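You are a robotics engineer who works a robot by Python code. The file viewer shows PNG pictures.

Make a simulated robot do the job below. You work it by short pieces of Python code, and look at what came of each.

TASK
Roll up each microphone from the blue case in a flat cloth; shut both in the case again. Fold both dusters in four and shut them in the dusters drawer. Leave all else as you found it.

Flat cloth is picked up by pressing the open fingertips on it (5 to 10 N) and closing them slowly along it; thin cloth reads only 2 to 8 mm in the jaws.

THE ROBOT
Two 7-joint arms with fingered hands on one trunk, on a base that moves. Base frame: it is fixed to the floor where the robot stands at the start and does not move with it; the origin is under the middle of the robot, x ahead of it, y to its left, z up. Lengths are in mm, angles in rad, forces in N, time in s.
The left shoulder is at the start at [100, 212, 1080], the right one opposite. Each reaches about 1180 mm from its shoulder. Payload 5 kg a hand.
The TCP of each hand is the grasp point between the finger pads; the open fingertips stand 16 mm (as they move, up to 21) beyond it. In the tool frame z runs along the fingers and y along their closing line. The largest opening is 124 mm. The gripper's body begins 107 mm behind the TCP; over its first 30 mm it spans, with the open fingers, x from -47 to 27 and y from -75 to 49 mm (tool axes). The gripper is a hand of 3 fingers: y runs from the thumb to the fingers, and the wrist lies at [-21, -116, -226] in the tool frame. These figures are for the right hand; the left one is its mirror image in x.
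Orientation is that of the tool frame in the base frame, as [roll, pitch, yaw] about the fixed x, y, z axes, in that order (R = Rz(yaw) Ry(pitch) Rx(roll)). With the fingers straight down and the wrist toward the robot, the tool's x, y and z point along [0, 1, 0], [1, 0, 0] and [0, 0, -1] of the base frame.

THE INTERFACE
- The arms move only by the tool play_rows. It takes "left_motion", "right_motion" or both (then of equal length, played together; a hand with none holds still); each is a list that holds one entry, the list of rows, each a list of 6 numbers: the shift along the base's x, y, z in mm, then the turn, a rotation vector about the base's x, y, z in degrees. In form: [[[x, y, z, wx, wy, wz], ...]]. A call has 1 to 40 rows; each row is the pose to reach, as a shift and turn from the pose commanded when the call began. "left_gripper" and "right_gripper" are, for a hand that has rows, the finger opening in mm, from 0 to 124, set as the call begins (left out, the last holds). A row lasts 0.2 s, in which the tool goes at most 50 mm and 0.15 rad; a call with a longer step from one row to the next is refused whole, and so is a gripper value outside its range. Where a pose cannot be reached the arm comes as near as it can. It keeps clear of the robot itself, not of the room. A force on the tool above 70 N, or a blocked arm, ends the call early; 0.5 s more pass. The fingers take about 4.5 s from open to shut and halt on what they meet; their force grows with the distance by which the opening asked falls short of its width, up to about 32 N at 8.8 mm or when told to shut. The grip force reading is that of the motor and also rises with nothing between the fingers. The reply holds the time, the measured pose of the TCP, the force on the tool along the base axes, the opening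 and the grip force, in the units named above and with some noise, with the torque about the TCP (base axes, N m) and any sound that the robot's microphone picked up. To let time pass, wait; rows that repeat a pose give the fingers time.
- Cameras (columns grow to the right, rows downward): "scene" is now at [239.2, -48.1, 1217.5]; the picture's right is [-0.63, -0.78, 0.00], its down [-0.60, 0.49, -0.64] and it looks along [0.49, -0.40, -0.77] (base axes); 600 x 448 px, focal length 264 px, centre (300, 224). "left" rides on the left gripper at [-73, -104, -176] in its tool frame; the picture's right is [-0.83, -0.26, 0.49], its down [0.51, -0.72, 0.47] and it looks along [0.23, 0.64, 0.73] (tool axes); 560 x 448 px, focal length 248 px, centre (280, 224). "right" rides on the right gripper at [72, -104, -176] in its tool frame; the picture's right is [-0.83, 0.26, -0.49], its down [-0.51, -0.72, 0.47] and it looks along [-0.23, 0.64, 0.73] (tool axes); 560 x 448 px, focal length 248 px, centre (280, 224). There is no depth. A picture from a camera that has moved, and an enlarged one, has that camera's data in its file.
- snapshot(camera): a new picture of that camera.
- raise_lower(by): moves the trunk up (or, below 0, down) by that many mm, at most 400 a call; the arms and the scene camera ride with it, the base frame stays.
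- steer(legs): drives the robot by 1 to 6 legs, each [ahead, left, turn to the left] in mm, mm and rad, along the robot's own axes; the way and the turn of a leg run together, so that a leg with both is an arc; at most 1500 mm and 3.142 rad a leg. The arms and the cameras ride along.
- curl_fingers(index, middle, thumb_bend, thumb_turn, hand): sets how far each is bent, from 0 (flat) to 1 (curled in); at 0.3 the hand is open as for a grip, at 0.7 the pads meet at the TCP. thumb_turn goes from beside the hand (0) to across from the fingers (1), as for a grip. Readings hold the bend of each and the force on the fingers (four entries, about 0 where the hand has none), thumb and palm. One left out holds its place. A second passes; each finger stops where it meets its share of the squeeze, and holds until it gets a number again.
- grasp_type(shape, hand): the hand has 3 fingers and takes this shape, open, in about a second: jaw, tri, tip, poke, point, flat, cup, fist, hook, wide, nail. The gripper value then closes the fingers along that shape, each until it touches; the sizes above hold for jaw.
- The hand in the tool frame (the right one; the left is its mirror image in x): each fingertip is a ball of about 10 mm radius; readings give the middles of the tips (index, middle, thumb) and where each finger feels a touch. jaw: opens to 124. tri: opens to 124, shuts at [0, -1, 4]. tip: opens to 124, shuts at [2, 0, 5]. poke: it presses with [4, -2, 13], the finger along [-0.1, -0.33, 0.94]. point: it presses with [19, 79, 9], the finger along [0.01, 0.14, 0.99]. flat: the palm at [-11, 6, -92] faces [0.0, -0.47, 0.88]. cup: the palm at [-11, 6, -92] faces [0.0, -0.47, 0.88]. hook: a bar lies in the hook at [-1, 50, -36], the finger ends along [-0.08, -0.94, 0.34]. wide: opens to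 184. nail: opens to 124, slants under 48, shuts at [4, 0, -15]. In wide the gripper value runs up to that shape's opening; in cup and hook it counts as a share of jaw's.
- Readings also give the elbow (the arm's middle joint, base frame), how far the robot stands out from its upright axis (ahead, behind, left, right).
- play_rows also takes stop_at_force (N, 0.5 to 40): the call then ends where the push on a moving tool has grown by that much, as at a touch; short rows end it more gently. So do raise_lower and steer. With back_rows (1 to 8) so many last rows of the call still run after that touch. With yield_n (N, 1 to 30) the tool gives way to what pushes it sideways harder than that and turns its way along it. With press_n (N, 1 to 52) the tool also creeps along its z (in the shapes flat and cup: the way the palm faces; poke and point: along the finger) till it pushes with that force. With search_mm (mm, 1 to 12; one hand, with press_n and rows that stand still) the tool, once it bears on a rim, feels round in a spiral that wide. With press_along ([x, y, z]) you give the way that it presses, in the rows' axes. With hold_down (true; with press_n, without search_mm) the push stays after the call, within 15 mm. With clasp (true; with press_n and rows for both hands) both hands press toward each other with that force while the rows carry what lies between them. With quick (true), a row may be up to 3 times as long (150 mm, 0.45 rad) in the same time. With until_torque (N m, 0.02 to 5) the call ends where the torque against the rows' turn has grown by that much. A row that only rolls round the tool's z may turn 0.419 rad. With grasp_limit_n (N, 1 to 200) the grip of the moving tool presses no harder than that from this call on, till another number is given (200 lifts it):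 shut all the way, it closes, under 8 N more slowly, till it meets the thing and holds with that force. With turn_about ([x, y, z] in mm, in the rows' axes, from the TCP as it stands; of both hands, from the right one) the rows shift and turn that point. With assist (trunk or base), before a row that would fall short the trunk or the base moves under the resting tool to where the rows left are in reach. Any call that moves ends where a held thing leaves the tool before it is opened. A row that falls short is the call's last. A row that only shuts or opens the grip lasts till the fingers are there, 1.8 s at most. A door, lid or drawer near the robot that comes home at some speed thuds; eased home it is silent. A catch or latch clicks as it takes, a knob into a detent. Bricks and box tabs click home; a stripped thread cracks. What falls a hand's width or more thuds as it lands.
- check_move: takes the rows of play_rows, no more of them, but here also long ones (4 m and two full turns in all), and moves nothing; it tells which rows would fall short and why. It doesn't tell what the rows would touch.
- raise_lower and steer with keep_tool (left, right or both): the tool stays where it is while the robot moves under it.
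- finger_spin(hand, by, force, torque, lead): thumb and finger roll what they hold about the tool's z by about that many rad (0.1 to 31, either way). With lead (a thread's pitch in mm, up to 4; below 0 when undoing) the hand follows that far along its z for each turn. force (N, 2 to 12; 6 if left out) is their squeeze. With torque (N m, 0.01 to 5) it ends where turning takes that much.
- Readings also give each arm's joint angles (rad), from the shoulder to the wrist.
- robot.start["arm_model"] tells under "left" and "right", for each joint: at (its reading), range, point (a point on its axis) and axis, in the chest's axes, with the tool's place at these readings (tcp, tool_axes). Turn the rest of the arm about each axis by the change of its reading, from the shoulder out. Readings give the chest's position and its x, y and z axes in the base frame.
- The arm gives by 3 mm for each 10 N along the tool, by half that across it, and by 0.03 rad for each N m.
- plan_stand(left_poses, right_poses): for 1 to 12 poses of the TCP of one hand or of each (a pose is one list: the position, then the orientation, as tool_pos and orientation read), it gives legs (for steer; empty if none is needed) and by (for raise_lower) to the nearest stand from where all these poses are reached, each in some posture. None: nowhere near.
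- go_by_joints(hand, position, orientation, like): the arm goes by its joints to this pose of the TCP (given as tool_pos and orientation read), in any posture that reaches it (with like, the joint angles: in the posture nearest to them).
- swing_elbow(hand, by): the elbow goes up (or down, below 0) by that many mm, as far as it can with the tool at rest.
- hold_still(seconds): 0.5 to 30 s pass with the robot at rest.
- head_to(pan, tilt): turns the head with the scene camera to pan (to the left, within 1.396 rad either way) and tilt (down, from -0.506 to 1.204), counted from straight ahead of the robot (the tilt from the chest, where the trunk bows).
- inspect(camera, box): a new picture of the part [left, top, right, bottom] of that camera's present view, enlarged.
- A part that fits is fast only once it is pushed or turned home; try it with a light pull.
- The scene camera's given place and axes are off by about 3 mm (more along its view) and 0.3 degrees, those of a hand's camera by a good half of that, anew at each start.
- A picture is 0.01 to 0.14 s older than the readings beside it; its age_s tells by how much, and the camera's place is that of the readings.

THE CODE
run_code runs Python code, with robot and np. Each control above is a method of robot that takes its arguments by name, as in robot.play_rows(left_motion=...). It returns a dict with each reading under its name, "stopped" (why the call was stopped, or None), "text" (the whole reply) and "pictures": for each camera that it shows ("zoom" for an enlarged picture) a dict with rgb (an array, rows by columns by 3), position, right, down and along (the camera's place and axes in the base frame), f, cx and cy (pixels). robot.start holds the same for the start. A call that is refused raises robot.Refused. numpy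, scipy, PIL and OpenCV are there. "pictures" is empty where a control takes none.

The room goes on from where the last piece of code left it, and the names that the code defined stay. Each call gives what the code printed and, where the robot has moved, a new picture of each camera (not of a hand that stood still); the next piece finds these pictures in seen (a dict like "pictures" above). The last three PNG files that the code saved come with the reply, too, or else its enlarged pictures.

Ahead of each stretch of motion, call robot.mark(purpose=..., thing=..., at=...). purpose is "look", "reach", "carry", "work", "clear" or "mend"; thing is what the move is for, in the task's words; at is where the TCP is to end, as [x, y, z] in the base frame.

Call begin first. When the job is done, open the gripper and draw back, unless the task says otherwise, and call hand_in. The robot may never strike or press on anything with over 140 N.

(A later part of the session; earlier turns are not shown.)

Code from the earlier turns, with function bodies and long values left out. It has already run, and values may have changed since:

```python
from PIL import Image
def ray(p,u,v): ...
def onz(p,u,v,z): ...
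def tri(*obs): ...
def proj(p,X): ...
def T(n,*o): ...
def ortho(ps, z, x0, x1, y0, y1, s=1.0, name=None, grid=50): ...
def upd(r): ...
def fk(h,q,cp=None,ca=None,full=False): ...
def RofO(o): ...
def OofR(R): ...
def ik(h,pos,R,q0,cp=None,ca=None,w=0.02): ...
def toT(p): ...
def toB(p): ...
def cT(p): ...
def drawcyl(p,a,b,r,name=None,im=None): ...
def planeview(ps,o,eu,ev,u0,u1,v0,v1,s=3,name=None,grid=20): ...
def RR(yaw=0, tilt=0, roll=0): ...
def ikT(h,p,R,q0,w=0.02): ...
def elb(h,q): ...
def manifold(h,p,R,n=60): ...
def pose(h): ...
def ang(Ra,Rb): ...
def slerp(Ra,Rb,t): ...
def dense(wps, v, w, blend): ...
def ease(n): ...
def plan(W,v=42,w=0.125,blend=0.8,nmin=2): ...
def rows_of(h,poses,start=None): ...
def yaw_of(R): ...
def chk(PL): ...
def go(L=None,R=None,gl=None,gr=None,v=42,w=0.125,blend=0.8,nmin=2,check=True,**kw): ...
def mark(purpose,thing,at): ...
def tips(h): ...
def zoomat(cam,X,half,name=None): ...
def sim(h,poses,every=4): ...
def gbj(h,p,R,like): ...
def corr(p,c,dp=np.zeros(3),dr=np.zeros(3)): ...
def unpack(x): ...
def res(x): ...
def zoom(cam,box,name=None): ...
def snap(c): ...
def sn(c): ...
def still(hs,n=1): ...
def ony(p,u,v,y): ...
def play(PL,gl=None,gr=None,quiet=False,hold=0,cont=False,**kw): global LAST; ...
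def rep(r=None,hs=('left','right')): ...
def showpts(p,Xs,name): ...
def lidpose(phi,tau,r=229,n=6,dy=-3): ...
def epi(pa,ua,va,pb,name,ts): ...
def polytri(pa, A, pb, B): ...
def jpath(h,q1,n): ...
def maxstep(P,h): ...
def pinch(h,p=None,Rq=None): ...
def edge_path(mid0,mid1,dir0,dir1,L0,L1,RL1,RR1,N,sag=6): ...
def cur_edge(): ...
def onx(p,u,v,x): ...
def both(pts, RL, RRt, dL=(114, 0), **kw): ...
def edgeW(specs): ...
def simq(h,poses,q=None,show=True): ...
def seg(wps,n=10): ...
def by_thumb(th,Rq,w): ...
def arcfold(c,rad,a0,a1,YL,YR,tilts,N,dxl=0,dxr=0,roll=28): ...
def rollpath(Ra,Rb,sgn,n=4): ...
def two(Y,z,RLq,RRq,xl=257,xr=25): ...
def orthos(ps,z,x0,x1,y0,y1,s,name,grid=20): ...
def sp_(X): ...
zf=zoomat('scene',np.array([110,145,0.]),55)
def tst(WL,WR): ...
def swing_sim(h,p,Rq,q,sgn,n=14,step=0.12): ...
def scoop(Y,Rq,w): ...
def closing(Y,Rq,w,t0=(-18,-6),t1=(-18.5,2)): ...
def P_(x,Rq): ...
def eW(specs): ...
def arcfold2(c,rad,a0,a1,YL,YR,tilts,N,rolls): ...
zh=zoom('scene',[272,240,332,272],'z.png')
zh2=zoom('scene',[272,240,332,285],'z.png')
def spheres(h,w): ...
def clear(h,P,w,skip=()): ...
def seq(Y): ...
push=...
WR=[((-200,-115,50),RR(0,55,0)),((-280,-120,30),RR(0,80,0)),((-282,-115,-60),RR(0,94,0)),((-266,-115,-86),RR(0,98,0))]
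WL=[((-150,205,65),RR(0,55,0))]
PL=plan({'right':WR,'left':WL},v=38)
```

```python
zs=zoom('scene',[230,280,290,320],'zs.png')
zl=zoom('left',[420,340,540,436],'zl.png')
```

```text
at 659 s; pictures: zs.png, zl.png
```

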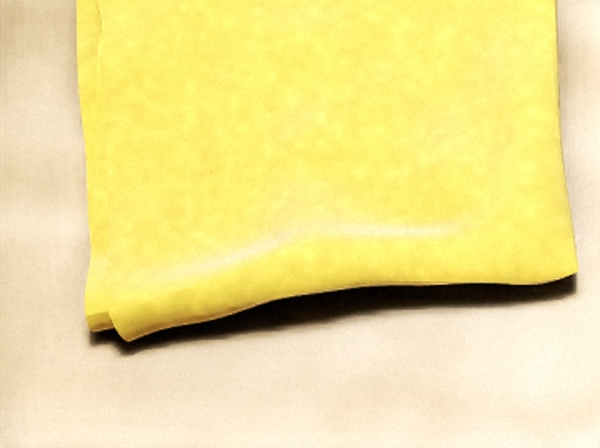

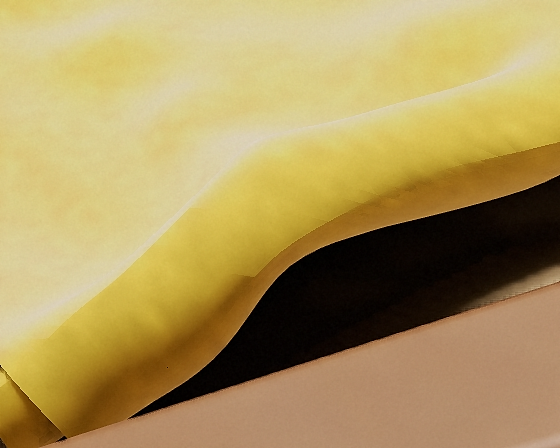

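```python
ridge=np.array([(120,283),(200,265),(260,247),(300,230),(380,230),(450,230),(490,215)],float)
print(polytri(zl,[(60,320),(150,245),(255,150),(350,122),(480,85)],zs,ridge).round(1))
edge=np.array([(128,340),(200,320),(270,300),(340,288),(420,283),(530,282),(576,272)],float)
print(polytri(zl,[(65,436),(170,370),(255,275),(350,213),(450,175),(550,145)],zs,edge).round(1))
print(polytri(zl,[(135,416),(215,358),(290,265),(350,238),(450,210),(550,180)],zs,edge).round(1))
```

```text
[[-136.   154.4  -87.8    0.2]
 [-132.6  135.3  -83.9    0.1]
 [-126.2  112.4  -79.9    0.1]
 [-125.5   97.1  -81.5    0.1]
 [-124.5   77.1  -83.7    0.1]]
[[-153.2  161.   -91.     1.1]
 [-148.3  142.7  -90.6    0.1]
 [-145.7  124.1  -83.5    0.1]
 [-143.1  107.1  -81.5    0.1]
 [-141.    91.6  -82.7    0.1]
 [-139.4   77.2  -84.6    0.1]]
[[-148.6  151.   -95.2    0.1]
 [-144.5  135.8  -94.1    0.1]
 [-143.5  118.7  -85.5    0.1]
 [-141.6  108.9  -86.1    0.1]
 [-138.4   93.9  -89.5    0.1]
 [-136.7   79.3  -91.3    0.2]]
at 659 s; pictures: none, as the robot has not moved
```

```python
Rp=RR(0,98,0)
xs=[-261,-255,-245,-230,-208,-180,-150,-120,-92,-67,-46,-29,-17,-9,-4]
PLp={'right':[(np.array([x,-115,-86.]),Rp) for x in xs]}
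print(robot.check_move(right_motion=[rows_of('right',PLp['right'])])['text'][:60])
mark('work','dusters drawer',(18,-115,-86))
r=play(PLp)
print(r['text'][-400:])
if not r['stopped'] and abs(r['right_force'][0] if 'right_force' in r else 0)<10:
    x0=pose('right')[0][0]
    r=play({'right':[(np.array([x,-115,-86.]),Rp) for x in np.arange(x0+4,28,3.5)]},stop_at_force=7)
    print(r['text'])
```

```text
every row is in reach
right fingertips at the last pose, as 
R p [  -3.9 -114.2  -85.5] z^ [0.99, 0.0, 0.14] yaw 178 F [-2.2 -0.6 -0.8] w 5.1 g 0.0 elb [-442. -390.   50.] q [0.67, 0.46, -1.18, 1.22, -2.06, -1.61, 2.46]
11, 2.457]
right_elbow: [52.0, -716.2, 852.2]
right joints allow a turn about the tool's z of: [0.698, -1.92]
trunk travel left (down, up): [-469.0, 94.0]
robot x, y, heading: [-98.3, -308.4, -0.098]
stands out: [650.0, 260.0, 700.0, 490.0]
chest position: [-52.7, -310.8, 1286.1]
chest axes: [[0.9117, -0.0898, -0.4008], [0.0981, 0.9952, 0.0], [0.3989, -0.0393, 0.9162]]
head pan, tilt: [0.0, 0.881]
STOPPED: stopped in row 6 (right hand): the force on the tool changed by as much as was asked; the commanded pose now l
heard: thud
R p [   7.7 -115.2  -87.9] z^ [0.99, 0.0, 0.14] yaw -179 F [-2.6 -1.1 -1.8] w 3.5 g 0.3 elb [-435. -383.   49.] q [0.68, 0.44, -1.18, 1.19, -2.05, -1.61, 2.48]
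clock: 664.3
left_tool_pos: [403.8, -155.0, 866.2]
left_orientation: [2.18, -0.004, 1.466]
left_force: [0.3, -0.3, 0.0]
left_moment: [0.01, 0.0, 0.03]
left_width: 67.9
left_finger_force: 0.1
left_shape: jaw
left_bend: [0.48, 0.48, 0.5, 1.0]
left_finger forces: [0.0, 0.0, 0.1, 0.1, 0.0, 0.0]
left_fingertips: [[-8.6, 44.1, 5.6], [15.7, 43.7, 5.3], [0.0, -46.5, 2.6]]
left_joint angles: [1.272, 1.077, -2.065, 2.37, -1.14, -1.642, 1.957]
left_elbow: [207.3, 284.8, 1099.0]
right_tool_pos: [527.8, -489.4, 714.1]
right_orientation: [1.435, -0.003, 1.468]
right_force: [-2.7, -0.8, -1.8]
right_moment: [-0.08, -0.13, 0.07]
right_width: 3.5
right_finger_force: 0.3
right_shape: jaw
right_bend: [0.69, 0.69, 0.69, 1.0]
right_finger forces: [0.0, 0.0, 0.0, 0.1, 2.0, 0.0]
right_fingertips: [[8.5, 11.7, 5.7], [-14.2, 12.8, 4.7], [0.3, -13.5, 4.0]]
right_touch: [-, -, [3.7, -18.1, 17.1]]
right_joint angles: [0.682, 0.443, -1.175, 1.189, -2.049, -1.607, 2.48]
right_elbow: [60.0, -710.0, 851.0]
right joints allow a turn about the tool's z of: [0.698, -1.92]
trunk travel left (down, up): [-469.0, 94.0]
robot x, y, heading: [-98.2, -308.4, -0.098]
stands out: [660.0, 260.0, 700.0, 480.0]
chest position: [-52.5, -310.8, 1286.1]
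chest axes: [[0.9117, -0.0899, -0.4009], [0.0981, 0.9952, 0.0], [0.3989, -0.0393, 0.9161]]
head pan, tilt: [0.0, 0.881]
heard: thud
stopped in row 6 (right hand): the force on the tool changed by as much as was asked; the commanded pose now lies on the row's line, as far along as the tool got
at 664 s; pictures: scene, right
```

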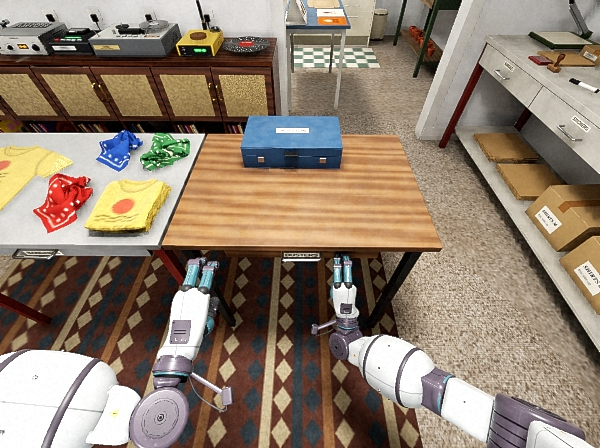

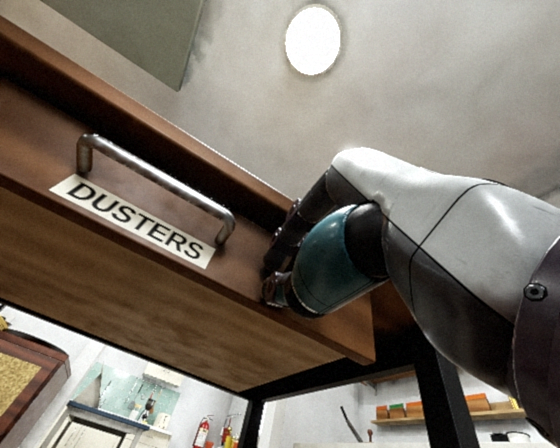

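```python
zs=zoom('scene',[265,235,365,285],'zs.png')
zr=zoom('right',[20,90,300,300],'zr.png')
zr2=zoom('right',[300,260,480,440],'zr2.png')
def isp(v): return isinstance(v,dict) and 'rgb' in v
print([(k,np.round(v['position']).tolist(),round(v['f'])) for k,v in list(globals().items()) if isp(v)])
```

```text
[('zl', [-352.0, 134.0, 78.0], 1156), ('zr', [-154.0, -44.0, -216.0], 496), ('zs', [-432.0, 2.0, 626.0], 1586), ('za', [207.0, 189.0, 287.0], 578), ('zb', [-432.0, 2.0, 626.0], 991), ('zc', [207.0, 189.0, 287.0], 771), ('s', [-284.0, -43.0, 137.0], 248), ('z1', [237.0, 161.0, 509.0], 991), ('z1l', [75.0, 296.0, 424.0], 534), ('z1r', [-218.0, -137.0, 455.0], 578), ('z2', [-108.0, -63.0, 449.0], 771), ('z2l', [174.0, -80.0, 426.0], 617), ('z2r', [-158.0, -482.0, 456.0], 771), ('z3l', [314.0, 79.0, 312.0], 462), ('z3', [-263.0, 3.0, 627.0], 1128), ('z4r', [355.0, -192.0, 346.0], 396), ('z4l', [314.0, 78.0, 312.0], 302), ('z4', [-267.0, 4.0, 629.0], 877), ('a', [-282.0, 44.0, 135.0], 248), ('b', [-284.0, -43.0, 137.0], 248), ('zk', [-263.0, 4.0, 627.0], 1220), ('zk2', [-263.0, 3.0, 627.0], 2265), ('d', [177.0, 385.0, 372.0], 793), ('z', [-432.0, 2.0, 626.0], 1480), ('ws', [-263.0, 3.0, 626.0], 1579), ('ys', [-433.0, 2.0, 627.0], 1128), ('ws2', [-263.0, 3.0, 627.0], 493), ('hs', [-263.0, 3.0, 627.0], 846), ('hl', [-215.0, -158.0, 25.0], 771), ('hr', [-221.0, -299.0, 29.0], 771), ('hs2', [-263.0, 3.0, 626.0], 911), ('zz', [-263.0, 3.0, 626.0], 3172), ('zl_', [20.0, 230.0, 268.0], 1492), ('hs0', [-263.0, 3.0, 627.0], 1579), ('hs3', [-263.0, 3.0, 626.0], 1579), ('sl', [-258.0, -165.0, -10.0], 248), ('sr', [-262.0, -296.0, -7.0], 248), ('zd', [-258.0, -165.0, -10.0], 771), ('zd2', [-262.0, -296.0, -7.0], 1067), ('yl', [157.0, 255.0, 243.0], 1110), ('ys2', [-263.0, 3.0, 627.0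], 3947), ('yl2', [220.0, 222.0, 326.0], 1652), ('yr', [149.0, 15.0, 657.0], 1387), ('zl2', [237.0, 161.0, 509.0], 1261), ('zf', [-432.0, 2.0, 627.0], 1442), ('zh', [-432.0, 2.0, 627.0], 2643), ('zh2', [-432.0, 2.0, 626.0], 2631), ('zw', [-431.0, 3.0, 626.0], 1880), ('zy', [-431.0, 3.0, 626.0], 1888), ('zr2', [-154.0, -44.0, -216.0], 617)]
at 664 s; pictures: zs.png, zr.png, zr2.png
```

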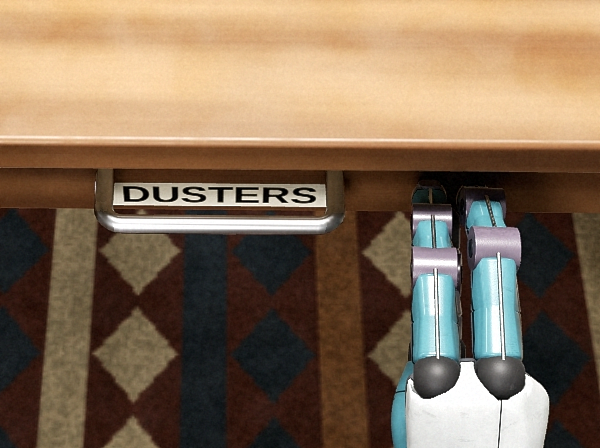

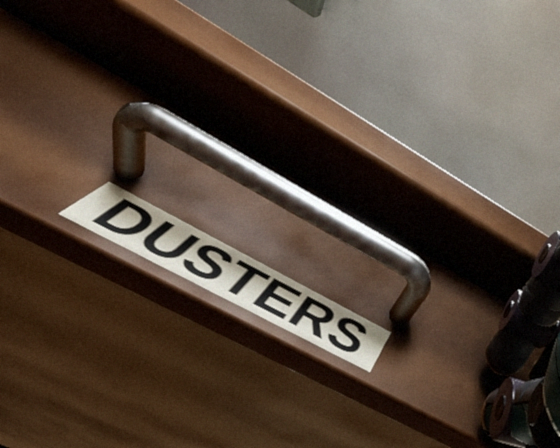

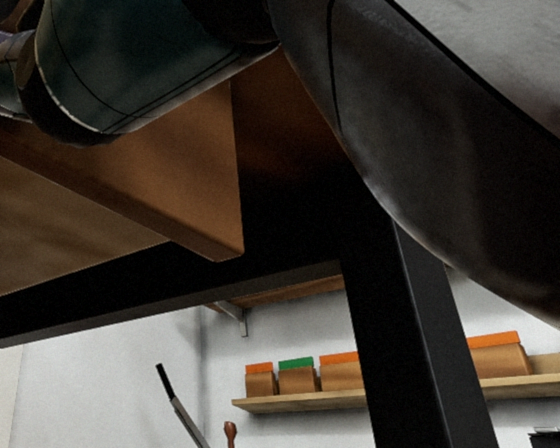

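```python
Image.fromarray(zh['rgb']).save('a.png'); Image.fromarray(zh2['rgb']).save('b.png'); Image.fromarray(zf['rgb']).save('c.png')
for u,v in[(114,183),(326,185),(114,205),(326,207)]: print(onx(zs,u,v,27).round(1))
print(tri((zs,114,205),(zr,59,214)),tri((zs,326,207),(zr,371,371)),tri((zs,326,185),(zr,391,332)))
print(onz(zs,220,224,-68).round(1),onz(zs,220,141,3).round(1))
```

```text
[ 27.   53.5 -72.9]
[ 27.  -57.6 -74.2]
[ 27.   54.5 -94.2]
[ 27.  -58.8 -95.5]
(array([  29.6,   58.6, -101.6]), array([4.1, 4.1])) (array([  30. ,  -59.2, -100.2]), array([0., 0.])) (array([ 29.6, -58.5, -78.3]), array([0.5, 0.5]))
[ -0.9  -2.  -68. ] [ 1.1 -1.6  3. ]
at 664 s; pictures: a.png, b.png, c.png
```

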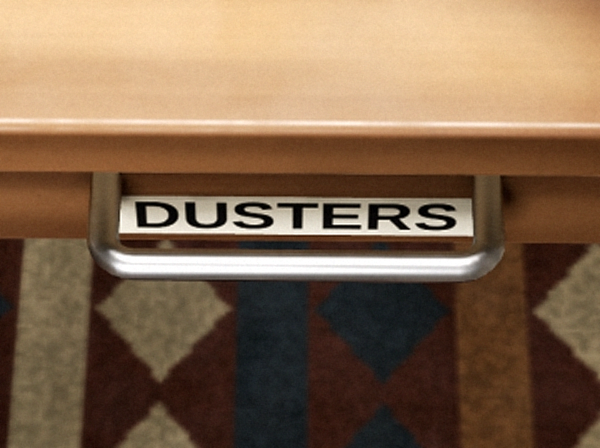

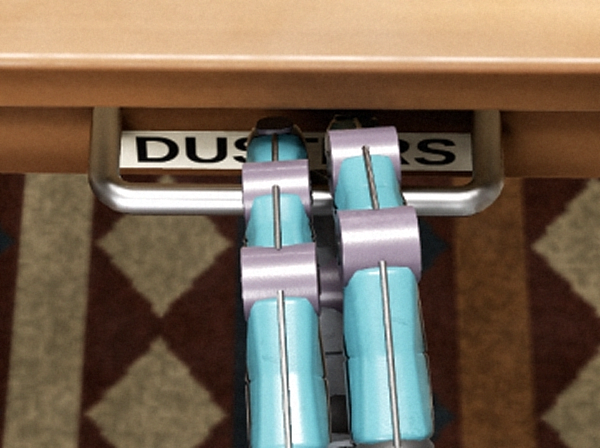

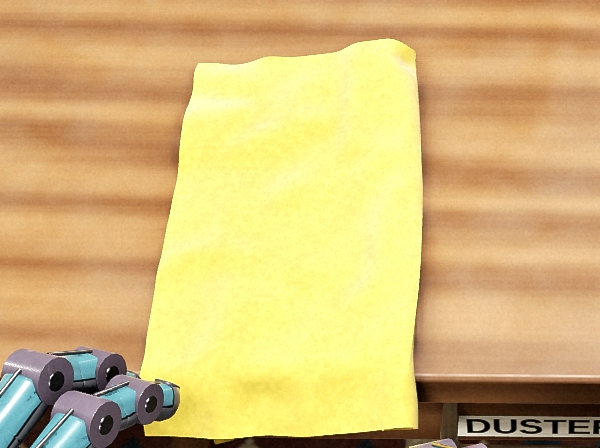

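```python
WR=[((-70,-118,-88),RR(0,97,0)),((-160,-160,-50),RR(0,85,0))]
mark('clear','dusters drawer',WR[-1][0])
r=go(R=WR,gr=70,v=32)
zs=zoom('scene',[265,235,365,285],'zs.png')
zc=zoom('scene',[225,100,365,190],'zc.png')
zl=zoom('left',[310,145,480,270],'zl.png')
print(onz(zs,220,224,-68).round(1))
```

```text
R p [-159.4 -160.   -48.5] z^ [1.0, -0.0, -0.08] yaw -0 F [-0.4 -0.4 -1.5] w 68.2 g 0.1 elb [-555. -511.  103.] q [0.41, 0.75, -1.19, 1.75, -1.97, -1.53, 2.22]
[ -0.8  -1.9 -68. ]
at 666 s; pictures: scene, right, zs.png, zc.png, zl.png
```

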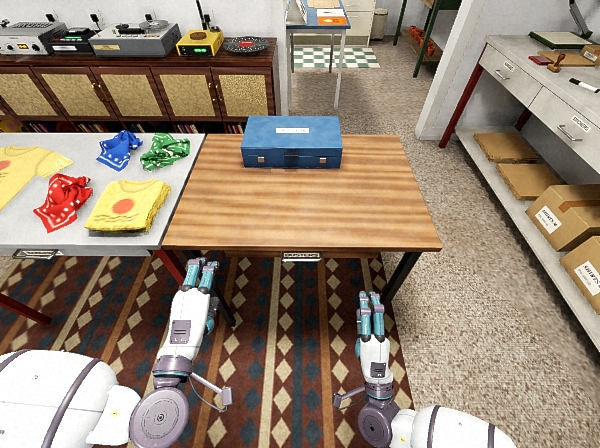

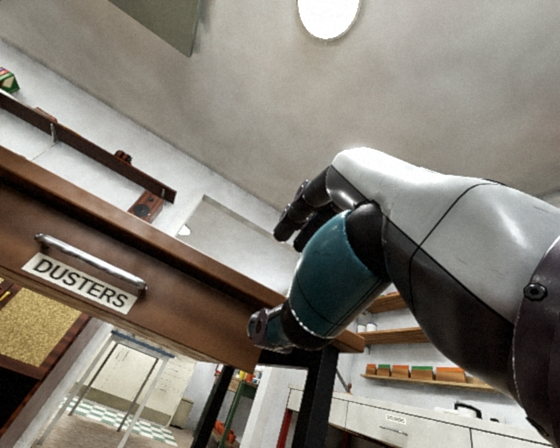

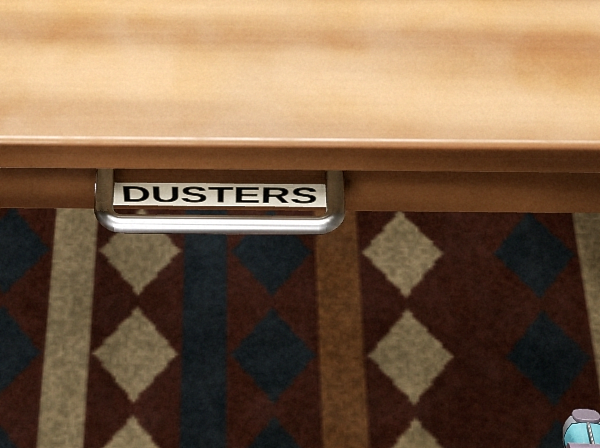

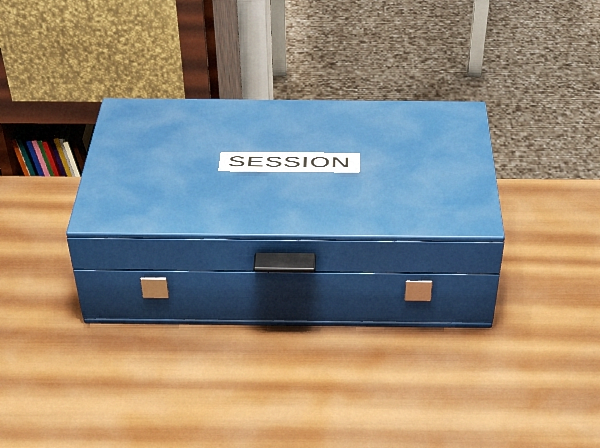

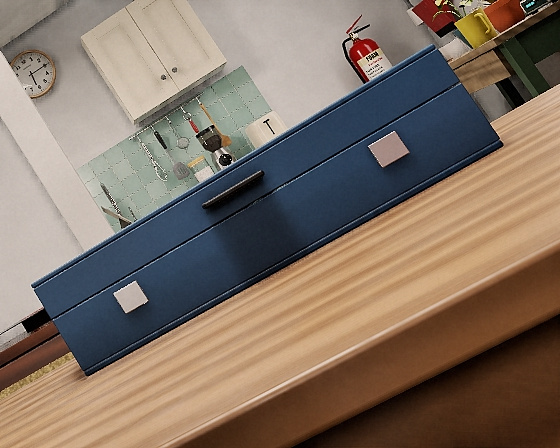

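Request:
hand_in()

```text
Handed in.
```

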